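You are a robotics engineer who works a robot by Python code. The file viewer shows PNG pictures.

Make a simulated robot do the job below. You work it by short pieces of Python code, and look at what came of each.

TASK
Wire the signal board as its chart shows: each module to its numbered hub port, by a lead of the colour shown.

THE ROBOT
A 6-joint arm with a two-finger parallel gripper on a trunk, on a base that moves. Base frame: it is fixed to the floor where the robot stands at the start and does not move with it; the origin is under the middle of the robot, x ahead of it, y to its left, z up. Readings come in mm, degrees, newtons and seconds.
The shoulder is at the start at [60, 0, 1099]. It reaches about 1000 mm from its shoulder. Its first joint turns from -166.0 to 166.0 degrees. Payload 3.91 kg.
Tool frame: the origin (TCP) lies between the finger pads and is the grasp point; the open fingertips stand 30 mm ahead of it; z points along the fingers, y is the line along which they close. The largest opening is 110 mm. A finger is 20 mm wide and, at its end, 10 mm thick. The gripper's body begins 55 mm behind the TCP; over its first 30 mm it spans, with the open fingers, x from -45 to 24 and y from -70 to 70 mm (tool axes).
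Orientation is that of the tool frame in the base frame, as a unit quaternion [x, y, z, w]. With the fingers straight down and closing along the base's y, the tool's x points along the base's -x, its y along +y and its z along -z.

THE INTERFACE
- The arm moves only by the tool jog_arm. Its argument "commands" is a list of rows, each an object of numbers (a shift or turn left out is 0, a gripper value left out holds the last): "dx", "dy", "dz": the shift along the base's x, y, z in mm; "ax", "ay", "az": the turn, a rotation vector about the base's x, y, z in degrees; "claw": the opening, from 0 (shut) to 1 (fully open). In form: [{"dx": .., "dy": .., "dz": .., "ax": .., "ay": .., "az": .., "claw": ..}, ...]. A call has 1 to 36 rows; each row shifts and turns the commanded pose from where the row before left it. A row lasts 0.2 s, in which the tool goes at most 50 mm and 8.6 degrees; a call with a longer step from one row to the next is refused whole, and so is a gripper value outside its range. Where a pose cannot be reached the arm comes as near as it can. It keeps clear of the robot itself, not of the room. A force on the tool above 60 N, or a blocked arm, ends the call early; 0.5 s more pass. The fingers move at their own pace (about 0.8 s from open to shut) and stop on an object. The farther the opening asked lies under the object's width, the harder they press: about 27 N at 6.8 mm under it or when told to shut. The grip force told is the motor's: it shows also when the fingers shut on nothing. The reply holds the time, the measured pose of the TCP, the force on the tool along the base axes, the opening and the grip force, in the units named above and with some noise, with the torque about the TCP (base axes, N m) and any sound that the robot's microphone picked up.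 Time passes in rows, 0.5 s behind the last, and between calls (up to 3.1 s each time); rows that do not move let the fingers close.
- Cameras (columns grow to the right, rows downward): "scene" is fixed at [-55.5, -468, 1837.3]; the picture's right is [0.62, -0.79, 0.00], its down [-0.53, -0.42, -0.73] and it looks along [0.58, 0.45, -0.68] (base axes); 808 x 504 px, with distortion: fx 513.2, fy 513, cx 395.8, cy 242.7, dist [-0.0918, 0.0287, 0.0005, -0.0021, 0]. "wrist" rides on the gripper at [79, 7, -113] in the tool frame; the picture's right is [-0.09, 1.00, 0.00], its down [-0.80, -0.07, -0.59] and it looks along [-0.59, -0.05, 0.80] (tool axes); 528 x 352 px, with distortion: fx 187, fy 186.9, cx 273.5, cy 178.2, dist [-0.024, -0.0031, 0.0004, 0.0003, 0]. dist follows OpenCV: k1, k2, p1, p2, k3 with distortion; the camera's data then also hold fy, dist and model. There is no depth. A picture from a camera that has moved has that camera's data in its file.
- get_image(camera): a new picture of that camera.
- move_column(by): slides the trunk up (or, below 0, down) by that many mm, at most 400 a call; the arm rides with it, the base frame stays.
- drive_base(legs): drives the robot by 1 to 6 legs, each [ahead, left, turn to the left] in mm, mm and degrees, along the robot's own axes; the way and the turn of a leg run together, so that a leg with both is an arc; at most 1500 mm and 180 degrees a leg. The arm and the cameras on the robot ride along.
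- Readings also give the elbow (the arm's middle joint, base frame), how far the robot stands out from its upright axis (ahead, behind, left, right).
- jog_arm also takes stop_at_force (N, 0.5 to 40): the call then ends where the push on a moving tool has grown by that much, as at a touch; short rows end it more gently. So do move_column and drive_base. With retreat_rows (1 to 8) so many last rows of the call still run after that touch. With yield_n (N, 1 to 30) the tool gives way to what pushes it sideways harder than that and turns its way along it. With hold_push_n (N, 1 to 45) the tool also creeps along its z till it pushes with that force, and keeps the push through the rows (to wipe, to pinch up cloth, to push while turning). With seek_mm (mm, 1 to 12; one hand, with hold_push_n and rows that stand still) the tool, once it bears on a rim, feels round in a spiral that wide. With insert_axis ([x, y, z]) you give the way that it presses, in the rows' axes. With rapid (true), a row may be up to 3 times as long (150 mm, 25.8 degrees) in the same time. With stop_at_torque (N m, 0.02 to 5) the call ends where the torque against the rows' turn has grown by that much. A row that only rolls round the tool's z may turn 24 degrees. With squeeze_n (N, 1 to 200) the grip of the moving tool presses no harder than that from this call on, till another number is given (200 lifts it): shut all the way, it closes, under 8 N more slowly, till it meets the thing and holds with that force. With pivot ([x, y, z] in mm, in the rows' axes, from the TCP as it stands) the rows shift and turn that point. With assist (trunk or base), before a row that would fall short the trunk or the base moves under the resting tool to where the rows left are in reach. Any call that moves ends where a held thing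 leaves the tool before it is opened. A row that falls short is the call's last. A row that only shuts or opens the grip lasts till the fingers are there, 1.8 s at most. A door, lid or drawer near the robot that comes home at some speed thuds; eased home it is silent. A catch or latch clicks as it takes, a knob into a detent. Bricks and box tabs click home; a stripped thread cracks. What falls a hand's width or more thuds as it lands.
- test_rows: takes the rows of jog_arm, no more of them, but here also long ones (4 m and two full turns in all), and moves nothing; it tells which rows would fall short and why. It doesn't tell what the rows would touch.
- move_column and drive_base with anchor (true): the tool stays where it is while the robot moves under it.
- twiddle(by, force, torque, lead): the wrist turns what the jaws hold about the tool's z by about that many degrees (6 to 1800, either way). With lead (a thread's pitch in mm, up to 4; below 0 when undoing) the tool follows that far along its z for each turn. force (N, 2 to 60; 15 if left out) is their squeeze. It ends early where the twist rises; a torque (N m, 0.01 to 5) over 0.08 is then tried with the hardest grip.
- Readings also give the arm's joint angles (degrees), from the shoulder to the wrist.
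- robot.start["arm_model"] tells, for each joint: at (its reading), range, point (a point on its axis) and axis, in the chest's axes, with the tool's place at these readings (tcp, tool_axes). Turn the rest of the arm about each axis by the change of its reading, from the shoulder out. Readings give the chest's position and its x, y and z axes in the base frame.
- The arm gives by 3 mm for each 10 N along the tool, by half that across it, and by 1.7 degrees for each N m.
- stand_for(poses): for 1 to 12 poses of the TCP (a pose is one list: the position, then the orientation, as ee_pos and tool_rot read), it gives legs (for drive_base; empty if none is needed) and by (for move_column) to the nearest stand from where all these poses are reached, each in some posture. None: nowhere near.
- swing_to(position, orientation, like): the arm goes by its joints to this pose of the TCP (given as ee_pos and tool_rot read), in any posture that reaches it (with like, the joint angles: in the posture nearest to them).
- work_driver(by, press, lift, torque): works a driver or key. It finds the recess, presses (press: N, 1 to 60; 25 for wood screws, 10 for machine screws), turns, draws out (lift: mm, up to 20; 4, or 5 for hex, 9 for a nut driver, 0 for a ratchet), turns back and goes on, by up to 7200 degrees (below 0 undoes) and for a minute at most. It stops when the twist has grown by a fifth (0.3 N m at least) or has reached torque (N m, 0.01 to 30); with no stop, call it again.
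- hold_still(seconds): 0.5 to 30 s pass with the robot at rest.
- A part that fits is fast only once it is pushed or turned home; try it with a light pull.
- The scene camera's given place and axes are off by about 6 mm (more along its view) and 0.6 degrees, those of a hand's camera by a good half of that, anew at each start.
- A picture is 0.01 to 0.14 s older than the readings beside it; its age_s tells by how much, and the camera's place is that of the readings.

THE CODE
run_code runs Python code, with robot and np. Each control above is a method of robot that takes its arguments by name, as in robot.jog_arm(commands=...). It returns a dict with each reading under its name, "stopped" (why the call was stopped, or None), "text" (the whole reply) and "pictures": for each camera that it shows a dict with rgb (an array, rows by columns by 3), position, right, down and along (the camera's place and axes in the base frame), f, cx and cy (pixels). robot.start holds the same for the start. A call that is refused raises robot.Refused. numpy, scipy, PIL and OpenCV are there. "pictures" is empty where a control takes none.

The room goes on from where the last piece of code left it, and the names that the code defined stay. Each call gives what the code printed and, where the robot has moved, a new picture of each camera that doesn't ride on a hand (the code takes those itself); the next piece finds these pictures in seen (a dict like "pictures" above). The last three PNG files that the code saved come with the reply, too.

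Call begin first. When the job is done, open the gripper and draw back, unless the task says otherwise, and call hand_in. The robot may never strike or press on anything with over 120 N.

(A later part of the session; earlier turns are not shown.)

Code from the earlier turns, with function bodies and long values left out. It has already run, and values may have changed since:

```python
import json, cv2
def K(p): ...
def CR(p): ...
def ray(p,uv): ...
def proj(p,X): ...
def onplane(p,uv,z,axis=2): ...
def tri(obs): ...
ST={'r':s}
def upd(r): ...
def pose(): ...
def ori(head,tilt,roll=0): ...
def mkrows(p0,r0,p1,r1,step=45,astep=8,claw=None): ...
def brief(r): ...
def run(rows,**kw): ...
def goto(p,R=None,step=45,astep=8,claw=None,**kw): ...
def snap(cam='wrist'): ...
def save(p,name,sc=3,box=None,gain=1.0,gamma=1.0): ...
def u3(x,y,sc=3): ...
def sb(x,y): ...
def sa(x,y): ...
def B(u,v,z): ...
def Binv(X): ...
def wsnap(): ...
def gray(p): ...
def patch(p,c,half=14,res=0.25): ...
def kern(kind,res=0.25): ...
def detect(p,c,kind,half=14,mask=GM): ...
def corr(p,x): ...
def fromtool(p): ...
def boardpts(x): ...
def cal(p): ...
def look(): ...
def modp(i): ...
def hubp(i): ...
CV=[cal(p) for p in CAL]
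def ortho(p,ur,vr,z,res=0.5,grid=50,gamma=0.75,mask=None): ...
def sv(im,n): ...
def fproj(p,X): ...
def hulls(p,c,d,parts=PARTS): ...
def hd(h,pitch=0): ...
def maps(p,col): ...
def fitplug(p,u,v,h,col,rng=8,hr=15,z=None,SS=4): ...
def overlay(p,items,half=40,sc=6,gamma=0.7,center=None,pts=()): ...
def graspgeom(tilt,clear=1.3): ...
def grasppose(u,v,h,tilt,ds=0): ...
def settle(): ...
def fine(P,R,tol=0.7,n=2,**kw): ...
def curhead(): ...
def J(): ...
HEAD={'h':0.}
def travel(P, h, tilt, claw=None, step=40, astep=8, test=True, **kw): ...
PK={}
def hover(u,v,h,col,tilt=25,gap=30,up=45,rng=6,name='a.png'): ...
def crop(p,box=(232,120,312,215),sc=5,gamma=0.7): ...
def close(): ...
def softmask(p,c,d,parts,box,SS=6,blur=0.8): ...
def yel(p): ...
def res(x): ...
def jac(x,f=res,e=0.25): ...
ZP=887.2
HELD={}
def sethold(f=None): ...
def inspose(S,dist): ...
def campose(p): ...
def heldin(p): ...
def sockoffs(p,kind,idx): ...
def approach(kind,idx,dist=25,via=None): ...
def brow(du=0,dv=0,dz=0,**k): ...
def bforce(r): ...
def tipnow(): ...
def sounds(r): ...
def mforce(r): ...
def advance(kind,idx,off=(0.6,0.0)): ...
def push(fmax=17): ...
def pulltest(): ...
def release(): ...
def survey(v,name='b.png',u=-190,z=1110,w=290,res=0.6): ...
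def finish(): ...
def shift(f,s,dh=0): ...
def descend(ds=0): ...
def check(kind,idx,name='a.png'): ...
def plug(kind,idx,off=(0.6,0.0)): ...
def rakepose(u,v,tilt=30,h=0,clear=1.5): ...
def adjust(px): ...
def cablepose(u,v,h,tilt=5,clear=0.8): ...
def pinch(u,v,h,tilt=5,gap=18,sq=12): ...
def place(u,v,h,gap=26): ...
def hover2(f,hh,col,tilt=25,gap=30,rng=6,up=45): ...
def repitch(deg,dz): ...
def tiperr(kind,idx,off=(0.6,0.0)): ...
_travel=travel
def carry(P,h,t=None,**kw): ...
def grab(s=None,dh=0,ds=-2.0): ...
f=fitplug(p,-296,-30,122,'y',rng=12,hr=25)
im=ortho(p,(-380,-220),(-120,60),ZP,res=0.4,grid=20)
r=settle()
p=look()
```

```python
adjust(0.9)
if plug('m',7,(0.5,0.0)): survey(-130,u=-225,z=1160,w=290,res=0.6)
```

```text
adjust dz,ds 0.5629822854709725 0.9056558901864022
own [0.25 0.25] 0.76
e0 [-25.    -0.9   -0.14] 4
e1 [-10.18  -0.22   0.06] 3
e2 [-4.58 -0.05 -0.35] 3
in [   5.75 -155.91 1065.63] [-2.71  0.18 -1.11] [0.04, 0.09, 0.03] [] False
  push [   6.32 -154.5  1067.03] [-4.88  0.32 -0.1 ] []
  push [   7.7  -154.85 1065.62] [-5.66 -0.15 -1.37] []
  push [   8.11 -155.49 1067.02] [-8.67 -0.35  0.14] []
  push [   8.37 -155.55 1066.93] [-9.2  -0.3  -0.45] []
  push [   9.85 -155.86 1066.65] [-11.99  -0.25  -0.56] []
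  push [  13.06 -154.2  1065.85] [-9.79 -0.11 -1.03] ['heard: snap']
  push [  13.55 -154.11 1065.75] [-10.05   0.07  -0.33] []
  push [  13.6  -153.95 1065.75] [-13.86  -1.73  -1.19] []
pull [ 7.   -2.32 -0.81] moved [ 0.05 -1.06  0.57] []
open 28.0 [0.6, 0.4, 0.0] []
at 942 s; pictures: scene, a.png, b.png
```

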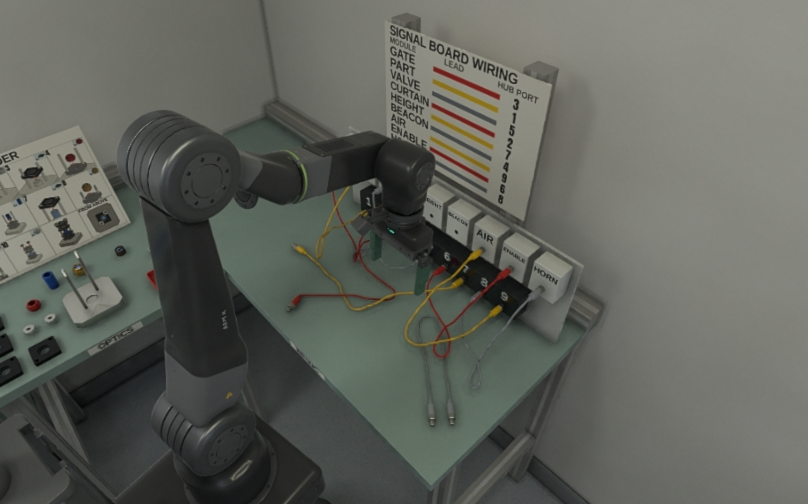

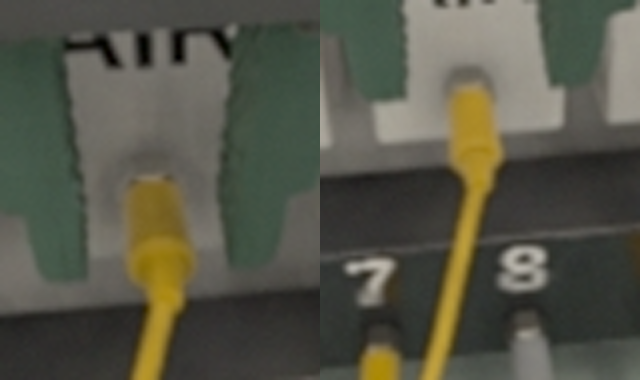

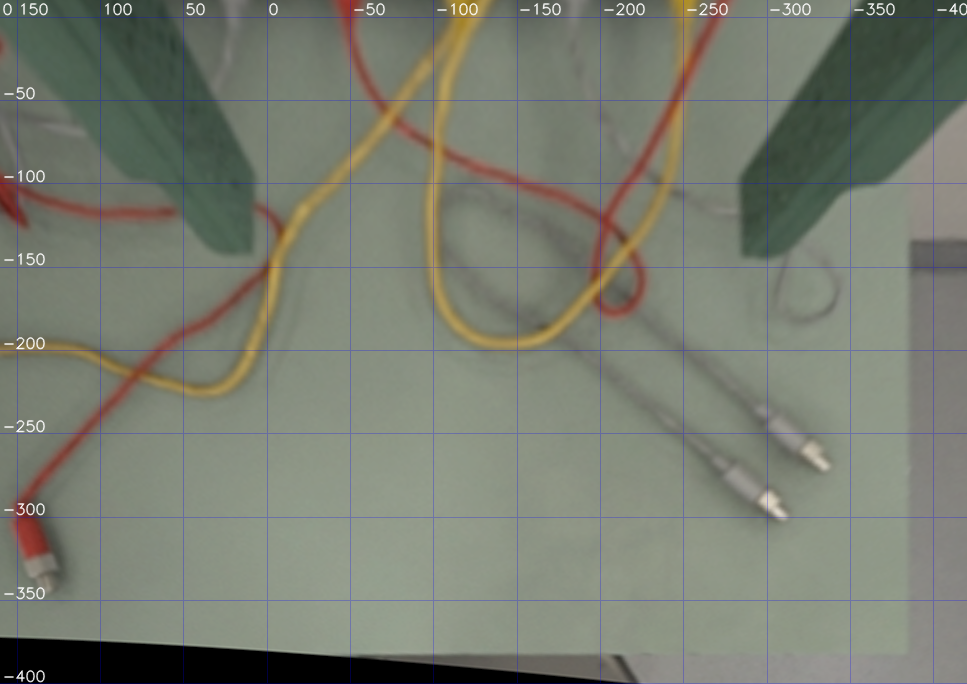

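```python
p=ST['sv']; f=fitplug(p,-277,-284,-132,'g'); print(f)
travel(B(-277,-284,1130),-70,10,claw=28/110)
travel(B(f[0],f[1],1060),f[2],25)
hover(*f,'g',gap=28);
```

```text
[-279.07 -286.37 -129.  ]
fit [-278.97 -288.97 -130.6 ] t=948.6 pos=[398.6, -201.2, 956.8] F=[0.4, 0.1, 0.4] T=[-0.01, -0.01, 0.02] gap=27.5 grip=0.0 J=[11.7, 41.2, 0.0, 105.5, -25.1, 51.8, 145.9] stop=None
at 949 s; pictures: scene, a.png
```

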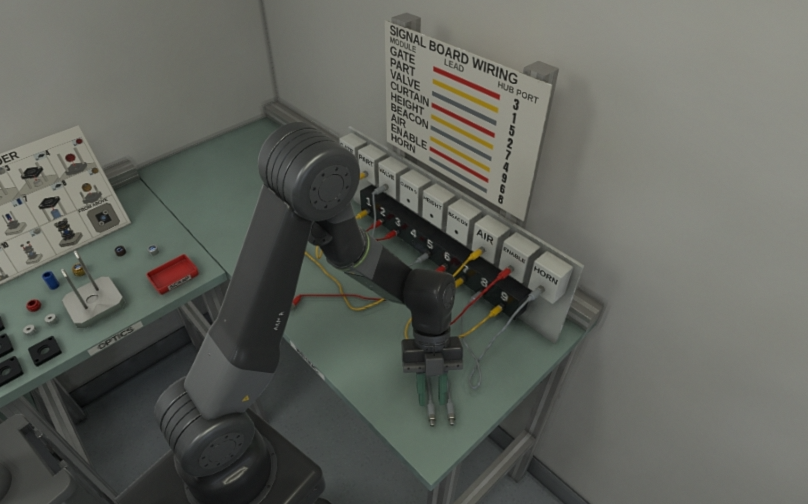

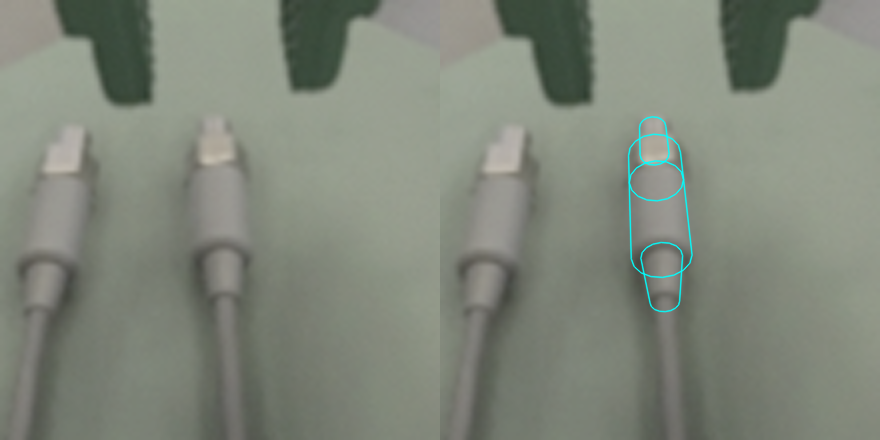

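```python
grab(s=-0.3,ds=-2.0)
carry(B(-315,-255,1000),-120)
carry(B(-320,-100,1005),-80)
carry(B(-260,30,1005),-35)
carry(B(-110,55,992),0)
approach('h',4);
```

```text
down [-0.49 -0.43 -0.6 ] [-0.8, -0.1, 0.0] [11.9, 47.2, 0.0, 105.4, -27.0, 46.9, 150.5]
closed t=953.9 pos=[401.4, -200.9, 912.3] F=[0.7, 0.7, 1.9] T=[-0.03, 0.04, -0.03] gap=13.0 grip=26.8 J=[11.8, 47.2, 0.0, 105.4, -26.9, 47.0, 150.4] stop=None
{'c': array([ 1.8 ,  2.  , 26.63]), 'd': array([-0.91,  0.  ,  0.42]), 'tilt': np.float64(25.070873319833694), 'col': 'g'}
t=971.1 pos=[661.8, 94.4, 969.4] F=[0.1, -0.3, 0.5] T=[-0.01, 0.04, -0.02] gap=12.7 grip=26.9 J=[-18.3, 47.7, 0.0, 88.2, -29.8, 24.4, 52.9] stop=None
tip-socket [-25.17  -0.57   1.37] offs {}
at 971 s; pictures: scene, a.png
```

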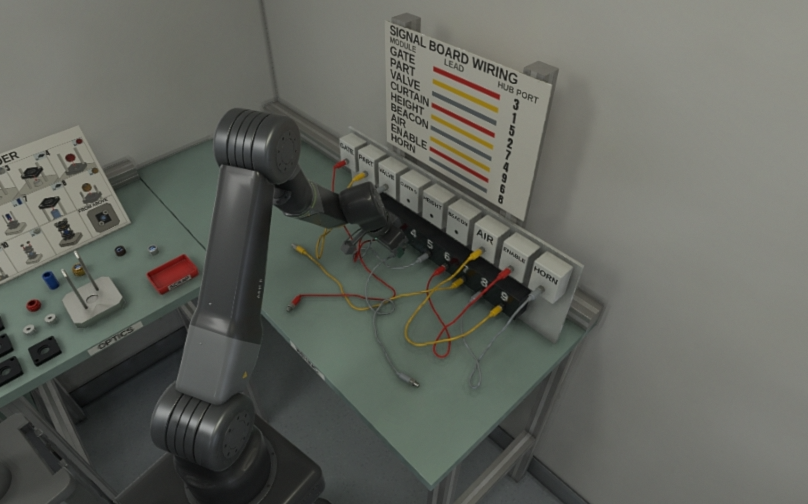

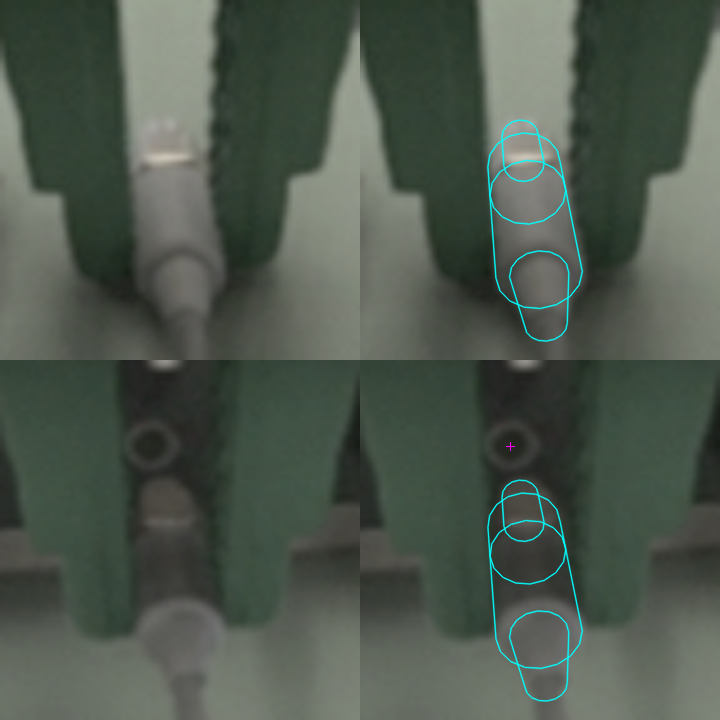

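```python
def numoff(p,k,ref):
    c=hubp(k)+[0,0,28]
    T,_,_=patch(ref,c,half=13); I,X,_=patch(p,c,half=18)
    g=lambda a: cv2.cvtColor(a,cv2.COLOR_RGB2GRAY).astype(np.float32)
    m=cv2.matchTemplate(g(I),g(T),cv2.TM_CCOEFF_NORMED); j,i=np.unravel_index(m.argmax(),m.shape); o=T.shape[0]//2
    return (Binv(X[j+o,i+o])-Binv(c))[1:],m.max()
REF=CV[8]; ro=sockoffs(REF,'h',4); rm=np.median([v[:2] for v in ro.values()],0); print(ro)
for k in (2,3,5,6): print(k,numoff(PK['pa'],k,REF),rm)
_so=sockoffs
def sockoffs(p,kind,idx):
    o=_so(p,kind,idx)
    if kind=='h' and idx==4:
        for k in (2,3,5,6):
            d,s_=numoff(p,k,REF)
            if s_>0.8: o[k]=np.r_[d+rm,s_]
    return o
print(sockoffs(PK['pa'],'h',4))
adjust(0.6)
if plug('h',4,(1.0,0.0)): survey(0,u=-225,z=1160,w=330,res=0.65)
```

```text
{1: array([0.25, 0.25, 0.87]), 2: array([0.25, 0.25, 0.84]), 3: array([0.  , 0.25, 0.85]), 4: array([0.25, 0.75, 0.88]), 5: array([0. , 0.5, 0.8]), 6: array([0.25, 0.5 , 0.94]), 7: array([0.5 , 0.5 , 0.91])}
2 (array([-2.,  1.]), np.float32(0.56366783)) [0.25 0.5 ]
3 (array([ 0.  , -0.25]), np.float32(0.6730421)) [0.25 0.5 ]
5 (array([-0.5, -0.5]), np.float32(0.6773461)) [0.25 0.5 ]
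6 (array([ 0.25, -0.75]), np.float32(0.6480867)) [0.25 0.5 ]
{}
adjust dz,ds 0.36197140744301837 0.599002754461375
own [-0.5  0.5] 0.6
e0 [-24.57  -1.17   1.33] 1
e1 [-9.58  0.18  0.46] 1
e2 [-4.01  0.11 -0.47] 2
in [  5.66  58.64 942.34] [-4.05 -0.16  0.18] [0.01, 0.08, 0.0] [] False
  push [  5.93  58.58 942.35] [-4.54 -0.41  0.12] []
  push [  6.56  58.42 943.65] [-6.96 -0.72  0.3 ] []
  push [  6.96  58.42 943.49] [-9.03 -1.07  0.75] []
  push [  8.69  58.65 942.9 ] [-11.62  -1.7    0.55] []
  push [ 11.5   59.84 943.68] [-9.68 -0.69  0.18] ['heard: snap']
  push [ 12.95  59.62 943.48] [-9.62 -1.47 -0.13] []
  push [ 12.9   59.61 943.5 ] [-13.05  -1.71  -0.12] []
pull [ 4.94 -1.6  -1.06] moved [ 0.   -0.09  0.1 ] []
open 27.6 [-0.4, -0.8, 0.6] []
at 993 s; pictures: scene, a.png, b.png
```

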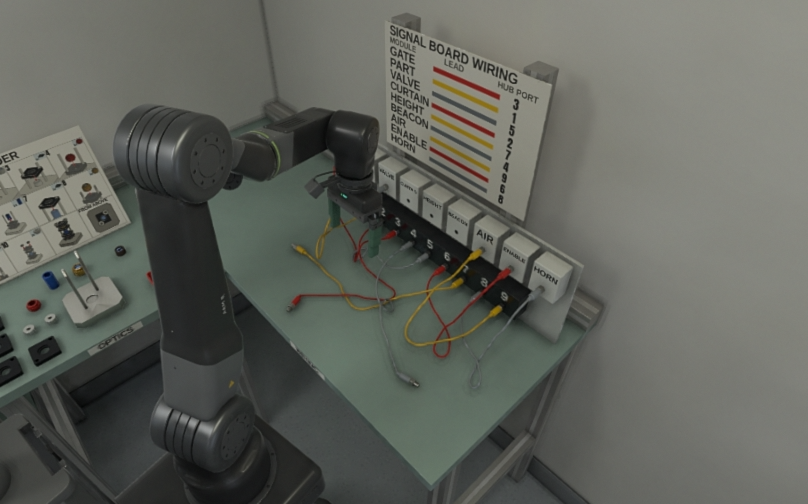

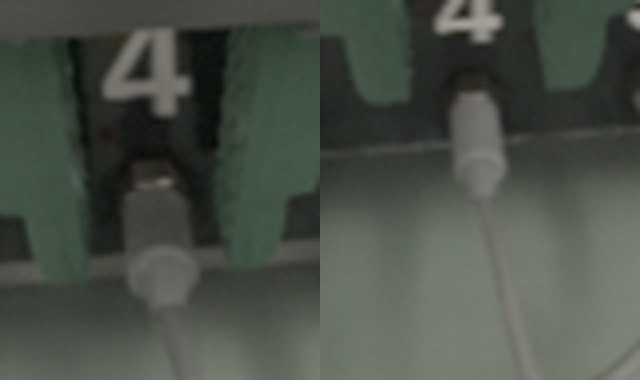

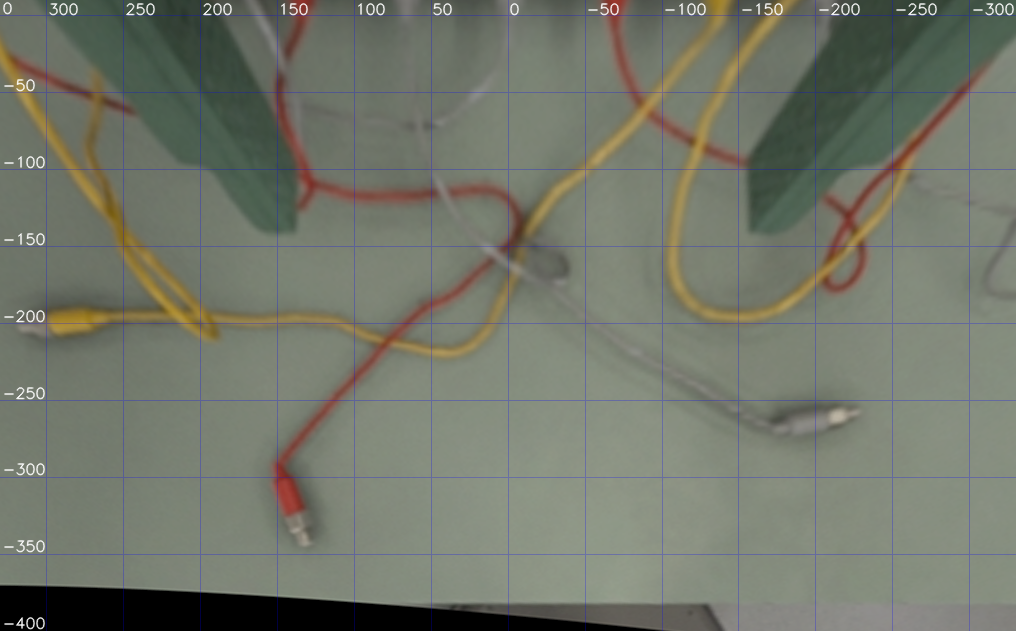

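```python
sockoffs=_so
p=ST['sv']; f=fitplug(p,-264,-196,-78,'g',rng=9); print(f)
travel(B(-264,-190,1110),-60,15,claw=28/110)
travel(B(f[0],f[1]+8,1060),f[2],25)
hover(*f,'g',gap=28);
```

```text
[-264.  -193.3  -79.6]
fit [-262.7 -196.6  -79.6] t=998.8 pos=[424.8, -106.7, 958.4] F=[0.0, 0.2, -0.8] T=[0.0, 0.04, -0.01] gap=27.9 grip=0.0 J=[-3.7, 36.7, 0.0, 119.1, -46.5, 35.3, 134.4] stop=None
at 999 s; pictures: scene, a.png
```

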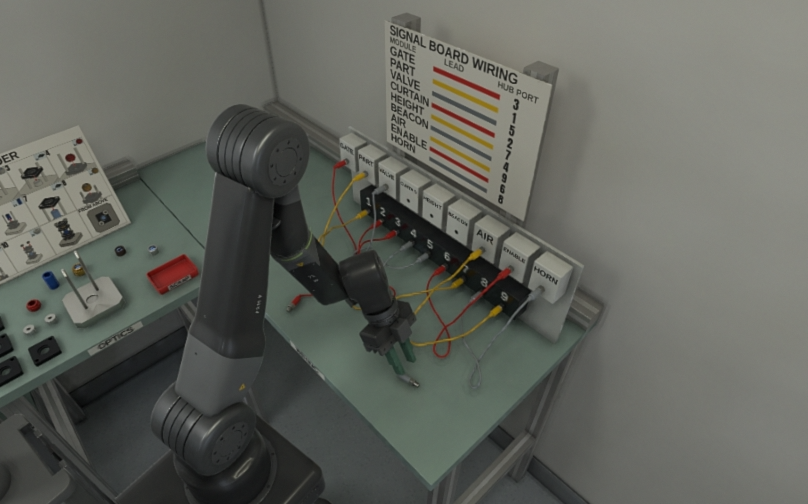

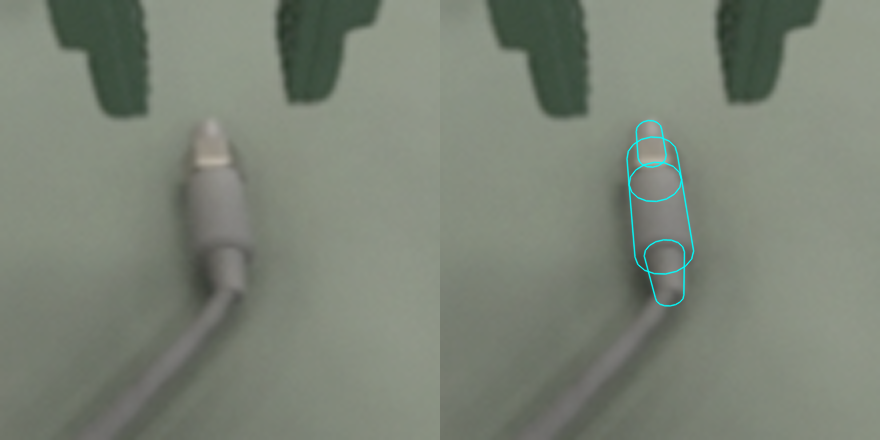

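```python
grab(s=-0.3,dh=-1,ds=-2.0)
carry(B(-285,-160,1020),-65)
carry(B(-250,-70,1150),-20)
carry(B(-95,-72,1115),0)
approach('m',6);
```

```text
down [ 0.57  0.28 -0.6 ] [0.7, -0.2, -0.3] [-1.9, 44.0, 0.0, 120.7, -59.0, 29.9, 147.6]
closed t=1004.7 pos=[425.5, -110.0, 912.1] F=[0.5, 0.5, 2.8] T=[0.01, -0.02, -0.05] gap=12.8 grip=26.5 J=[-1.8, 44.0, 0.0, 120.6, -59.0, 30.0, 147.6] stop=None
{'c': array([ 0.98,  2.  , 27.26]), 'd': array([-0.9 ,  0.  ,  0.43]), 'tilt': np.float64(25.382688503320416), 'col': 'g'}
t=1017.6 pos=[637.3, -38.2, 1091.6] F=[-0.5, 0.9, -0.1] T=[0.02, 0.04, -0.01] gap=12.7 grip=26.8 J=[-4.8, 32.8, 0.0, 86.7, -10.5, 36.2, 21.7] stop=None
tip-socket [-25.4    0.49  -0.04] offs {4: [-0.3, -0.2, 1.0], 5: [-0.3, 0.0, 1.0], 6: [-0.8, 0.0, 0.9]}
at 1018 s; pictures: scene, a.png
```

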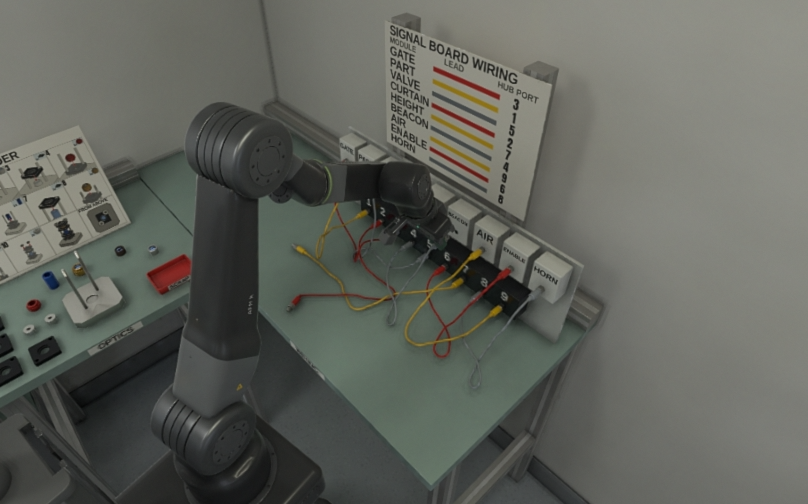

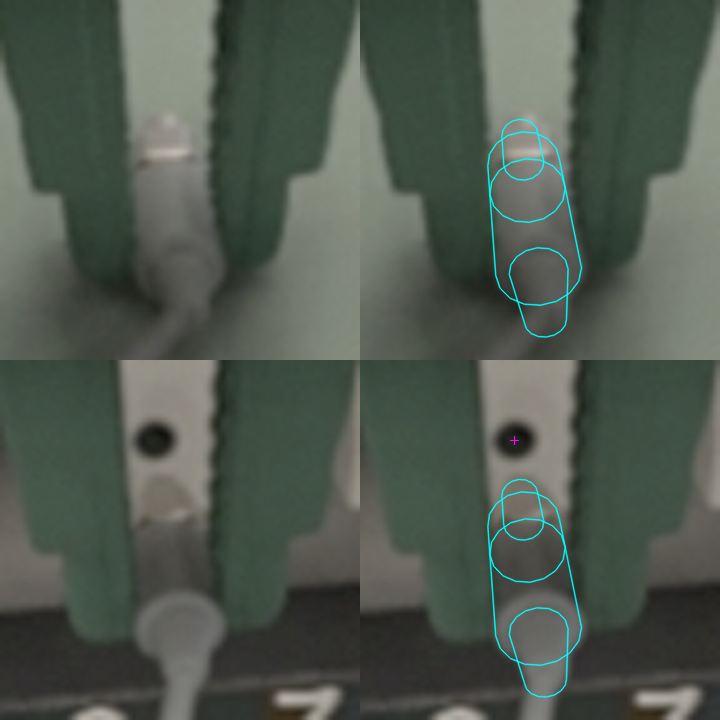

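```python
adjust(1.0)
if plug('m',6,(0.8,0.0)): survey(170,u=-225,z=1160,w=270,res=0.6)
```

```text
adjust dz,ds 0.6130840952412268 0.9999750336192914
own [-0.75  0.  ] 0.9
e0 [-24.4    0.14   0.65] 3
e1 [-10.78  -0.16  -0.24] 2
e2 [-2.88 -0.24  0.23] 2
in [   5.13  -76.73 1065.69] [-4.49 -0.86 -0.9 ] [-0.02, 0.13, -0.02] [] False
  push [   6.79  -77.83 1065.41] [-5.65 -0.38 -0.93] []
  push [   7.24  -77.83 1065.42] [-7.73 -1.74 -1.06] []
  push [   8.93  -77.58 1065.42] [-10.02  -0.64  -1.32] []
  push [   8.6   -76.82 1066.02] [-11.55  -0.5   -1.63] []
  push [  12.29  -79.19 1066.13] [-10.    -1.04  -0.92] []
  push [  13.03  -78.15 1064.93] [-10.28  -0.56  -0.99] ['heard: snap']
  push [  13.    -77.92 1064.83] [-12.56  -0.37  -0.34] []
  push [  13.06  -78.06 1064.95] [-17.73  -1.87  -0.49] []
pull [ 4.16 -3.13 -3.16] moved [-0.01  0.02  0.04] []
open 27.6 [0.3, 0.5, -0.5] []
at 1042 s; pictures: scene, a.png, b.png
```

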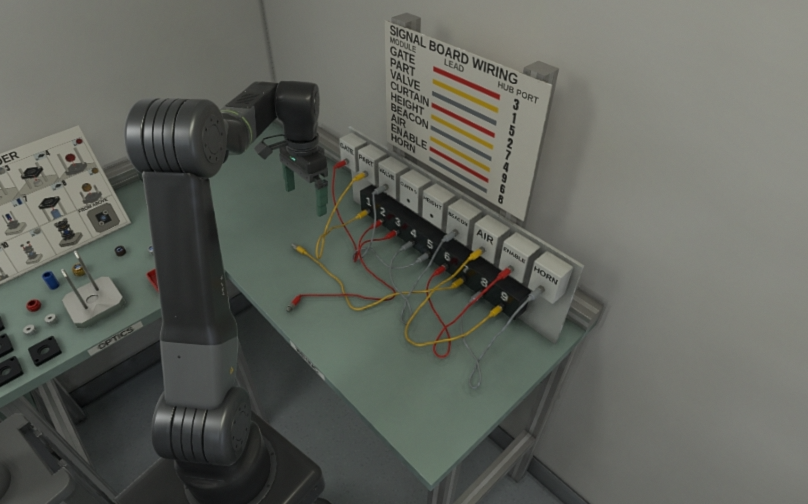

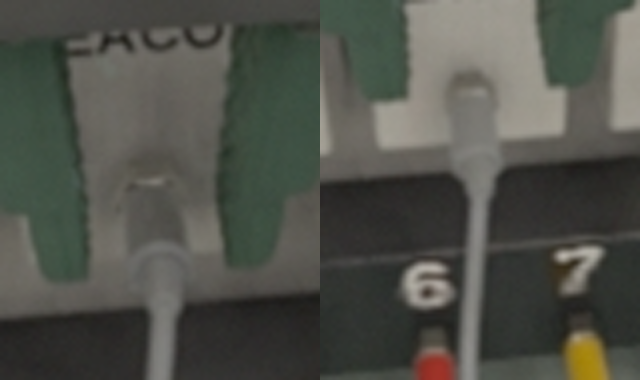

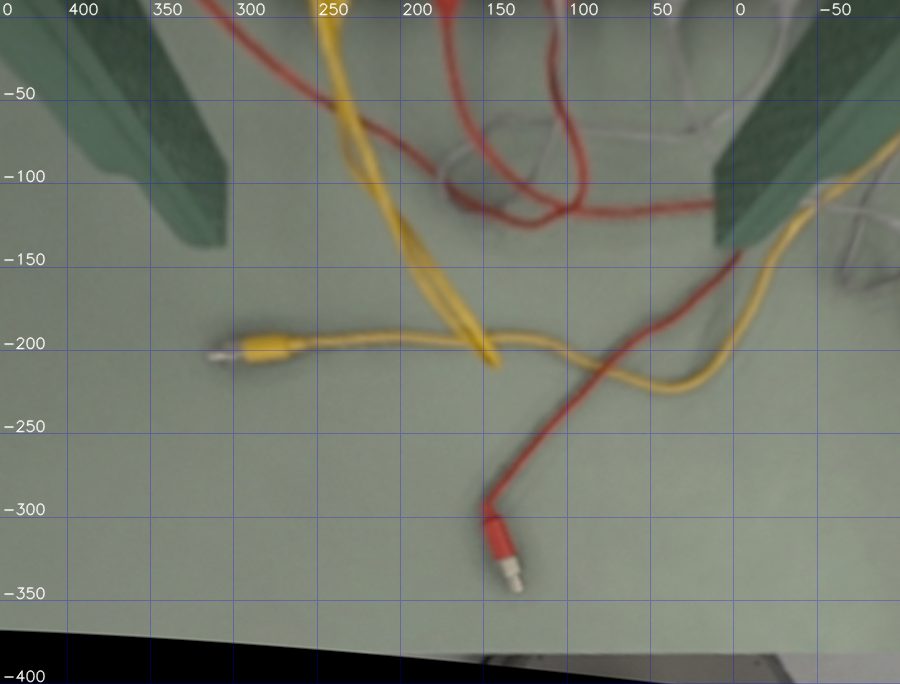

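```python
p=ST['sv']; f=fitplug(p,-312,141,200,'r'); print(f)
travel(B(-305,141,1130),100,10,claw=30/110)
travel(B(f[0],f[1],1070),187,25)
im=hover2(f,187,'r'); sv(im,'a.png')
```

```text
[-311.7  141.3  200. ]
[-314.7  138.   193.6] t=1051.1 pos=[444.7, 222.7, 956.9] F=[0.7, -0.4, -0.5] T=[-0.03, -0.03, 0.01] gap=30.1 grip=0.1 J=[-31.7, 47.6, 0.0, 82.9, 14.8, 71.4, -152.5] stop=None
at 1051 s; pictures: scene, a.png
```

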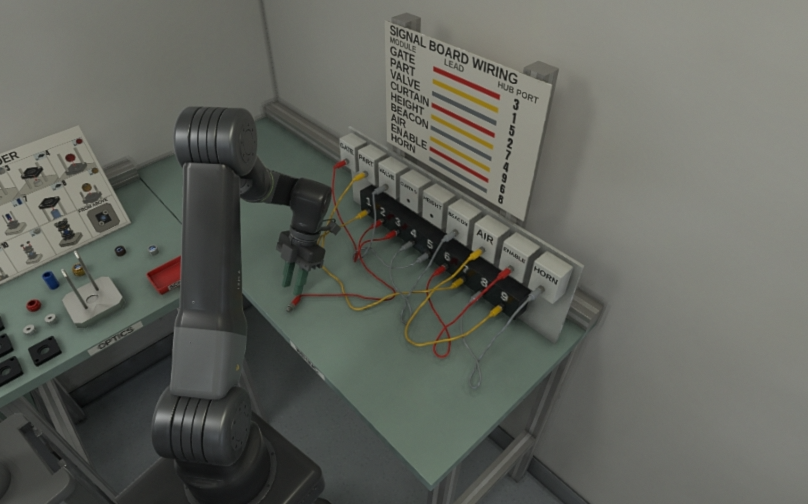

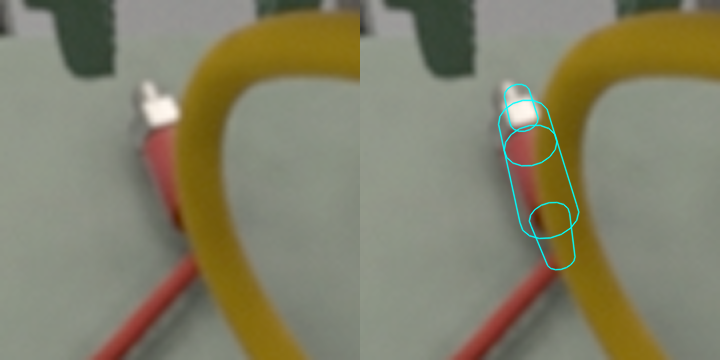

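```python
PK['f']=shift(np.array([-314.6,138.3,198.]),1.2); HEAD['h']=198
P,R=grasppose(*PK['f'],25,-2)
travel(P+[0,0,45],198,25)
r=goto(P+[0,0,15],R,step=4,stop_at_force=4); print(brief(r))
if not r['stopped']:
    grab(s=0,ds=-2.0)
    r=run([brow(0,0,6)]*12,stop_at_force=5); print(brief(r))
    p=look()
    sv(np.vstack([PK['i0'],overlay(p,[heldin(p)],half=36,sc=5,center=(272,165))]),'a.png')
```

```text
t=1053.8 pos=[440.6, 223.7, 930.9] F=[0.3, 0.4, 0.5] T=[0.01, -0.02, 0.02] gap=30.1 grip=0.0 J=[-33.8, 50.6, 0.0, 83.2, 11.1, 69.3, -160.8] stop=None
down [ 0.72 -0.4   0.  ] [0.7, -0.4, -0.9] [-33.6, 52.5, 0.0, 83.2, 11.1, 67.7, -161.2]
closed t=1059.0 pos=[441.7, 221.0, 914.4] F=[0.5, -0.4, 2.7] T=[-0.05, 0.07, 0.02] gap=12.6 grip=26.9 J=[-33.6, 52.2, 0.0, 83.4, 11.2, 67.3, -161.3] stop=None
{'c': array([ 1.49,  2.  , 28.94]), 'd': array([-0.91,  0.  ,  0.42]), 'tilt': np.float64(24.796980908918016), 'col': 'r'}
t=1063.7 pos=[441.7, 221.1, 1014.8] F=[0.1, -0.3, -0.1] T=[0.0, 0.01, 0.0] gap=12.6 grip=27.2 J=[-33.7, 41.9, 0.0, 81.8, 10.5, 79.0, -158.9] stop=None
at 1064 s; pictures: scene, a.png
```

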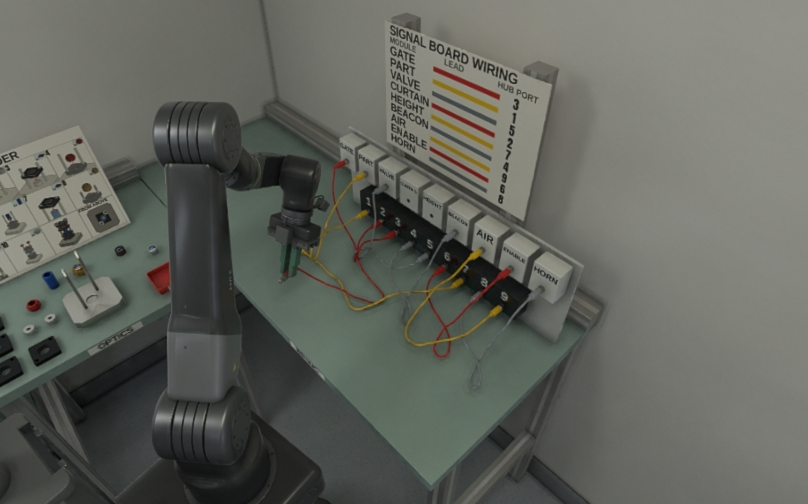

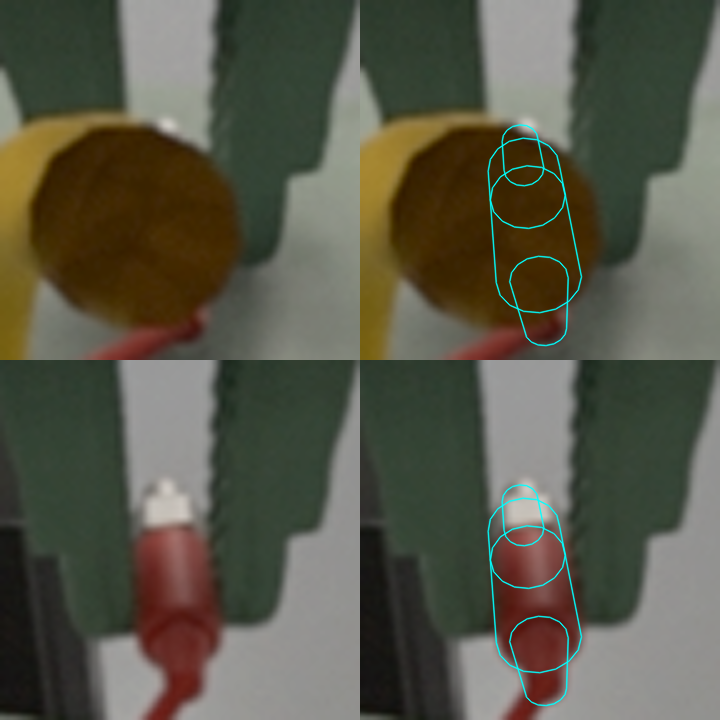

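```python
carry(B(-290,95,1090),140)
carry(B(-210,70,1150),60)
carry(B(-95,78,1115),0)
approach('m',4);
```

```text
t=1078.5 pos=[664.4, 114.7, 1093.7] F=[0.0, -0.2, -0.4] T=[0.0, -0.02, 0.0] gap=12.6 grip=27.4 J=[-20.7, 37.8, 0.0, 79.1, -18.3, 43.1, 41.5] stop=None
tip-socket [-24.79   0.2    0.66] offs {4: [-1.0, 1.2, 0.9], 5: [-0.3, 1.2, 1.0]}
at 1078 s; pictures: scene, a.png
```

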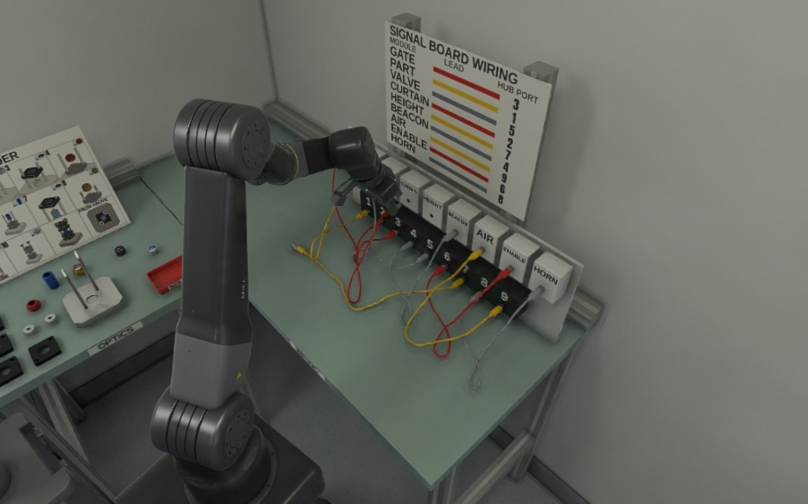

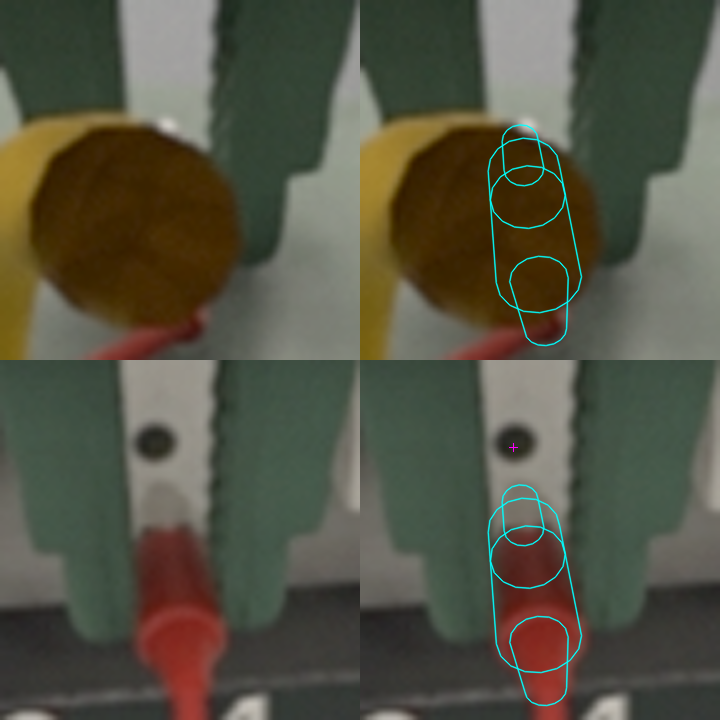

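```python
adjust(0.9)
if plug('m',4,(0.8,0.0)): survey(150,u=-225,z=1170,w=290,res=0.6)
```

```text
adjust dz,ds 0.5396939472259796 0.9131590076639895
own [-1.    1.25] 0.87
e0 [-23.87   0.02   0.1 ] 2
e1 [-10.47  -0.16   0.77] 1
e2 [-3.2   0.3  -0.54] 1
in [   5.76   78.23 1066.6 ] [-2.66  0.18 -2.03] [0.0, 0.16, 0.01] [] False
  push [   6.89   78.44 1067.29] [-4.04 -0.75  0.05] []
  push [   8.38   78.3  1066.  ] [-5.29 -0.5  -0.26] []
  push [   9.36   79.61 1065.81] [-8.47 -0.63 -0.84] []
  push [   9.63   78.63 1065.62] [-10.58  -1.14  -0.51] []
  push [   9.88   78.65 1065.53] [-11.26  -1.06  -0.76] []
  push [  12.74   79.75 1065.23] [-11.19  -1.04  -0.97] []
  push [  12.72   79.24 1064.43] [-10.72  -1.6   -0.81] ['heard: snap']
  push [  12.98   79.14 1064.44] [-13.29  -2.15  -1.06] []
pull [ 2.69 -1.25 -0.59] moved [ 0.05 -0.03  0.13] []
open 28.5 [1.0, 0.8, 0.2] []
at 1101 s; pictures: scene, a.png, b.png
```

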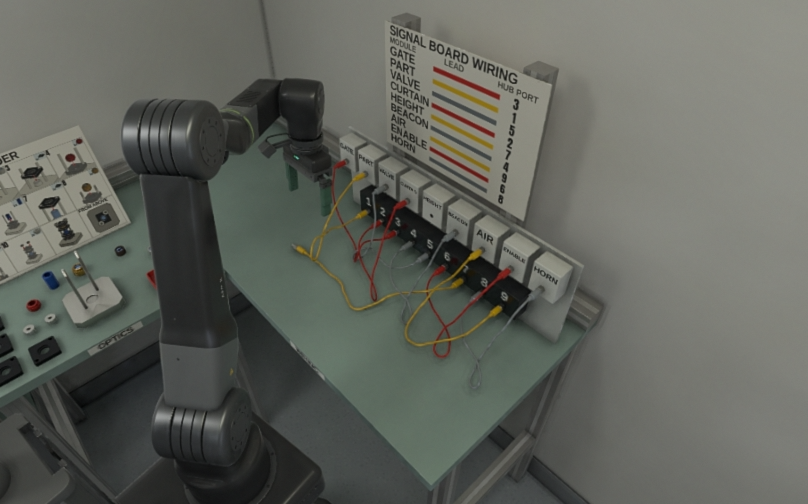

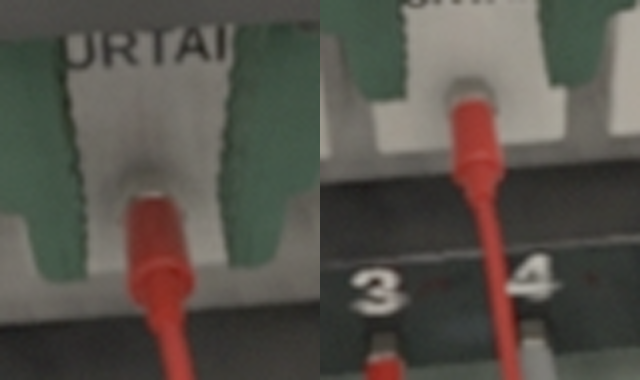

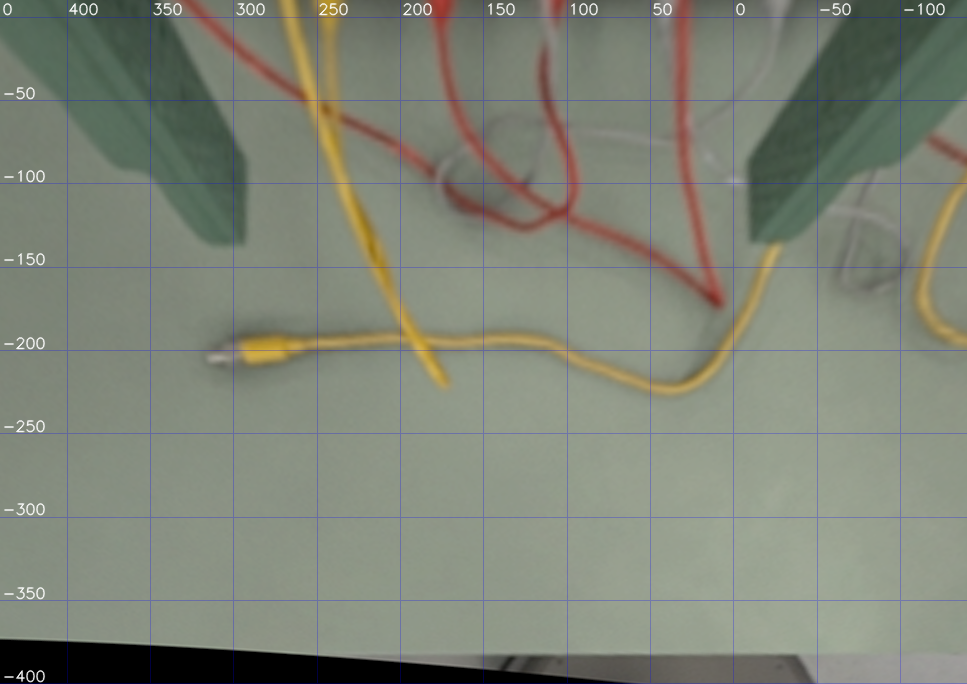

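```python
p=ST['sv']; f=fitplug(p,-200,281,97,'y'); print(f)
travel(B(-215,290,1130),70,15,claw=30/110)
travel(B(f[0],f[1],1060),f[2],22)
hover(*f,'y',tilt=22,up=55);
```

```text
[-199.2  279.5   97. ]
fit [-200.9  276.9   98.4] t=1106.5 pos=[571.3, 328.9, 967.8] F=[-0.1, 0.3, -0.6] T=[0.0, 0.03, 0.01] gap=30.2 grip=0.1 J=[-32.4, 49.8, 0.0, 72.1, 24.6, 47.4, -69.6] stop=None
at 1106 s; pictures: scene, a.png
```

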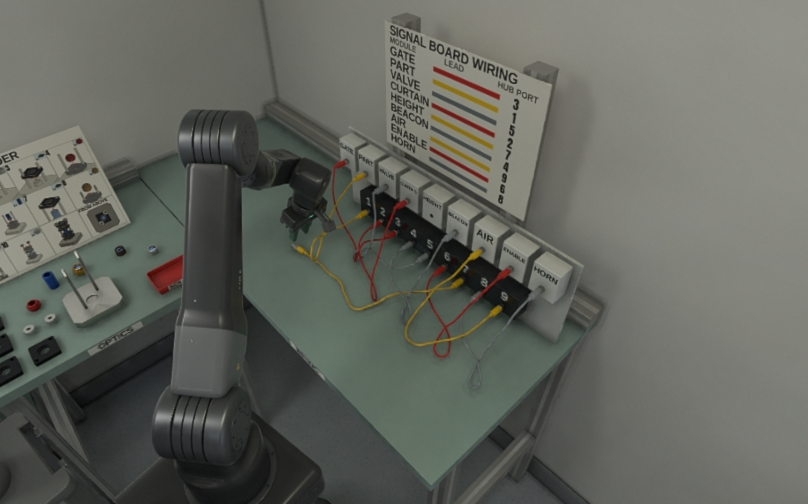

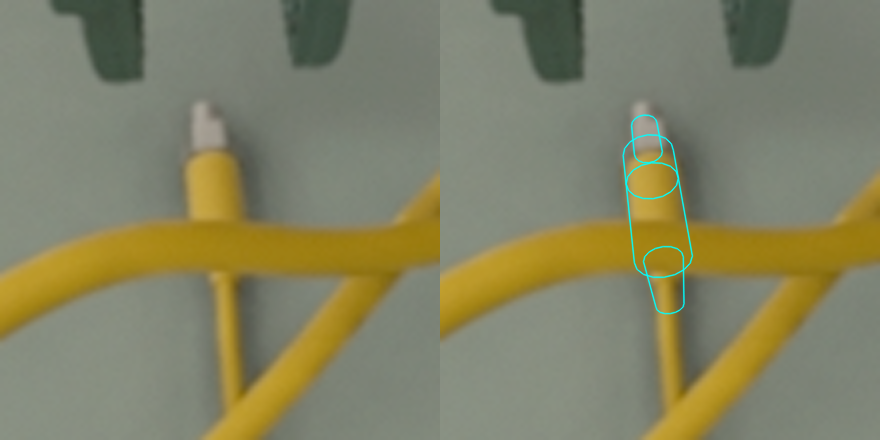

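```python
PK['f']=shift(PK['f'],5.0,-0.8)
P,R=grasppose(*PK['f'],22,-2)
r=goto(P+[0,0,15],R,step=4,stop_at_force=4); print(brief(r))
if not r['stopped']:
    grab(s=0,ds=-2.0)
    r=run([brow(-3,0,5)]*10,stop_at_force=5); print(brief(r))
    p=look()
    sv(np.vstack([PK['i0'],overlay(p,[heldin(p)],half=36,sc=5,center=(272,165))]),'a.png')
```

```text
t=1109.0 pos=[571.4, 329.4, 927.3] F=[0.1, -0.2, -0.8] T=[-0.02, -0.01, -0.03] gap=30.2 grip=0.1 J=[-32.3, 53.7, 0.0, 72.2, 26.3, 44.4, -72.9] stop=None
down [ 0.34 -0.63 -0.64] [0.4, 0.2, 0.0] [-32.6, 55.1, 0.0, 72.4, 26.3, 42.7, -73.3]
closed t=1113.6 pos=[569.9, 329.8, 912.1] F=[-0.2, 1.0, -0.3] T=[-0.02, -0.01, 0.02] gap=12.7 grip=26.9 J=[-32.6, 55.1, 0.0, 72.3, 26.2, 42.8, -73.1] stop=None
{'c': array([-0.68,  2.  , 27.37]), 'd': array([-0.93,  0.  ,  0.37]), 'tilt': np.float64(21.486976242744017), 'col': 'y'}
t=1117.6 pos=[541.0, 335.8, 993.3] F=[-0.2, -0.7, -0.6] T=[0.0, 0.02, -0.03] gap=12.7 grip=27.2 J=[-34.9, 45.3, 0.0, 76.1, 23.3, 47.5, -67.2] stop=None
at 1118 s; pictures: scene, a.png
```

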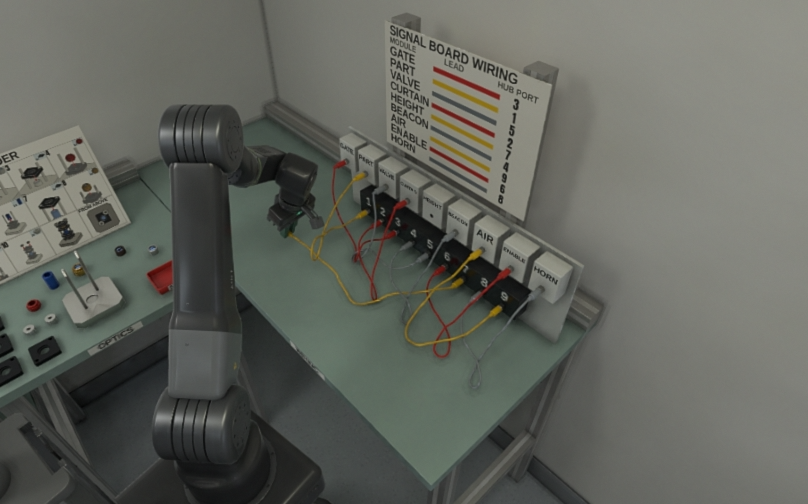

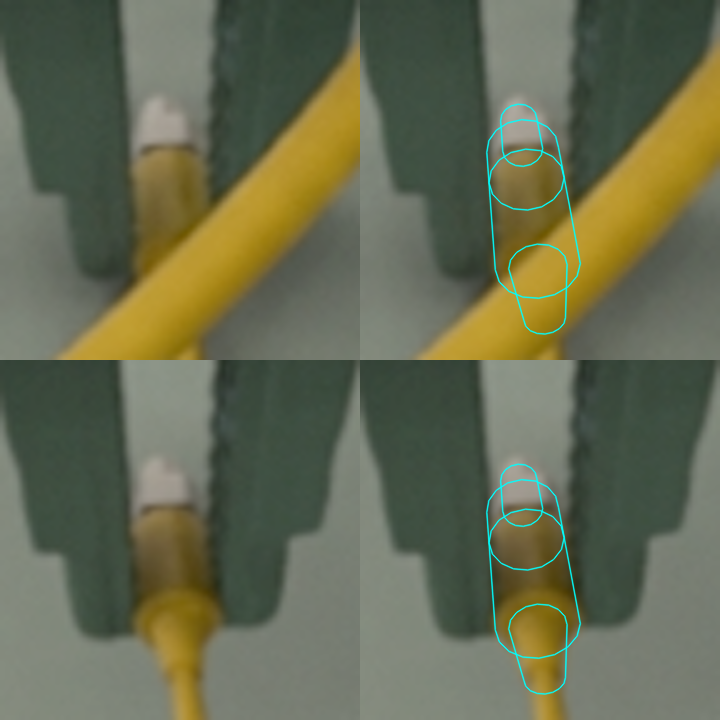

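```python
carry(B(-305,255,1000),95)
carry(B(-315,110,1040),70)
carry(B(-270,10,1130),20)
carry(B(-100,0,1125),0)
approach('m',5);
```

```text
t=1133.0 pos=[651.0, 37.8, 1092.5] F=[0.1, -0.3, -0.3] T=[-0.01, -0.01, 0.0] gap=12.6 grip=27.2 J=[-12.7, 35.4, 0.0, 81.3, -11.9, 43.9, 29.8] stop=None
tip-socket [-25.65  -0.35   0.35] offs {}
at 1133 s; pictures: scene, a.png
```

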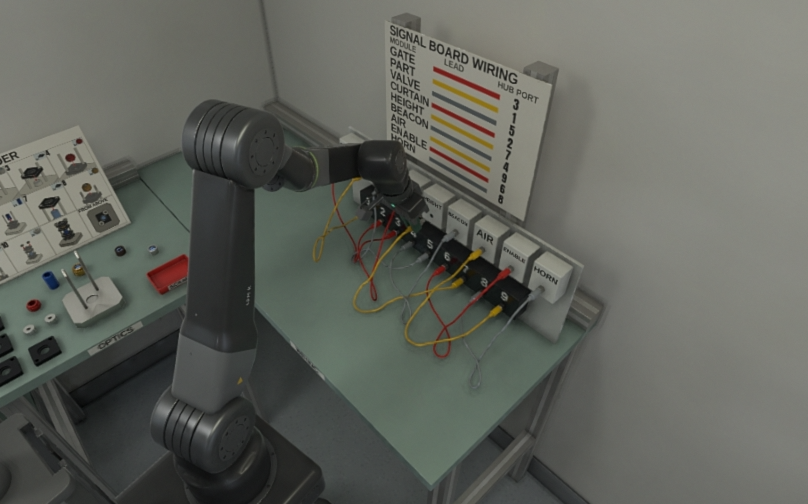

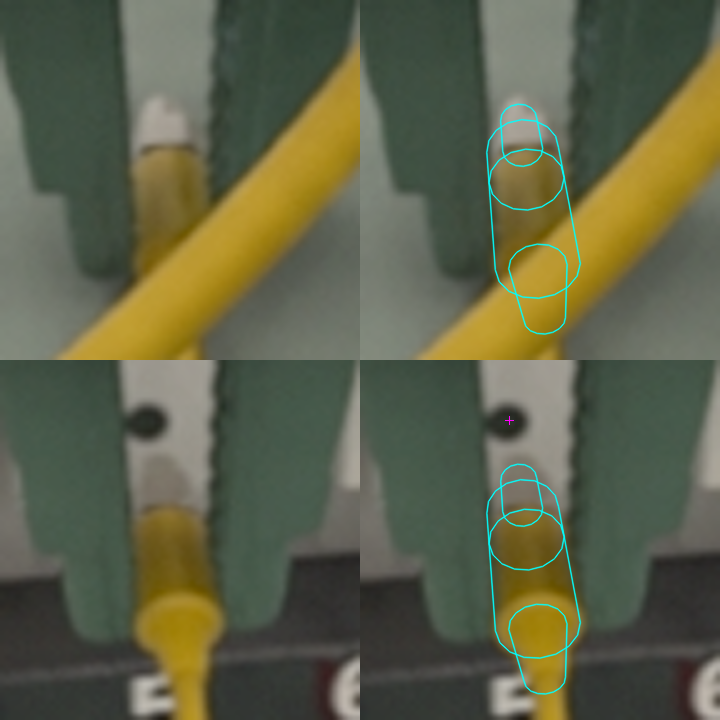

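```python
adjust(1.7)
ok=plug('m',5,(0.6,0.0)); print(ok)
```

```text
adjust dz,ds 0.9551034778095906 1.7491128917264522
own [ 0.25 -0.75] 0.71
e0 [-23.89  -1.15   1.91] 1
e1 [-10.18  -0.07  -1.72] 0
e2 [-3.43 -0.41  0.59] 0
in [   3.42   -0.39 1066.98] [-5.57  0.17 -0.66] [-0.01, 0.13, -0.01] [] False
  push [   3.45   -0.41 1066.8 ] [-9.15 -0.03 -0.73] []
  push [   8.15   -0.01 1065.8 ] [-7.89  0.5  -1.81] []
  push [   8.34   -0.02 1065.81] [-5.67 -1.33 -1.78] []
  push [   8.05    2.15 1065.71] [-8.56 -1.15 -1.62] []
  push [   8.49    1.03 1065.32] [-9.8  -0.23 -1.28] []
  push [   8.94    0.97 1065.33] [-11.68  -1.21  -1.99] []
  push [  12.5     1.09 1066.51] [-9.05 -0.49 -1.38] ['heard: snap']
  push [  13.35    0.83 1065.81] [-9.15  0.09 -1.7 ] []
  push [  13.45    0.85 1065.83] [-14.19  -0.72  -2.09] []
pull [ 5.07 -0.56 -3.79] moved [-0.11 -0.03  0.13] []
open 28.4 [-0.2, -0.2, 0.0] []
True
at 1155 s; pictures: scene, a.png
```

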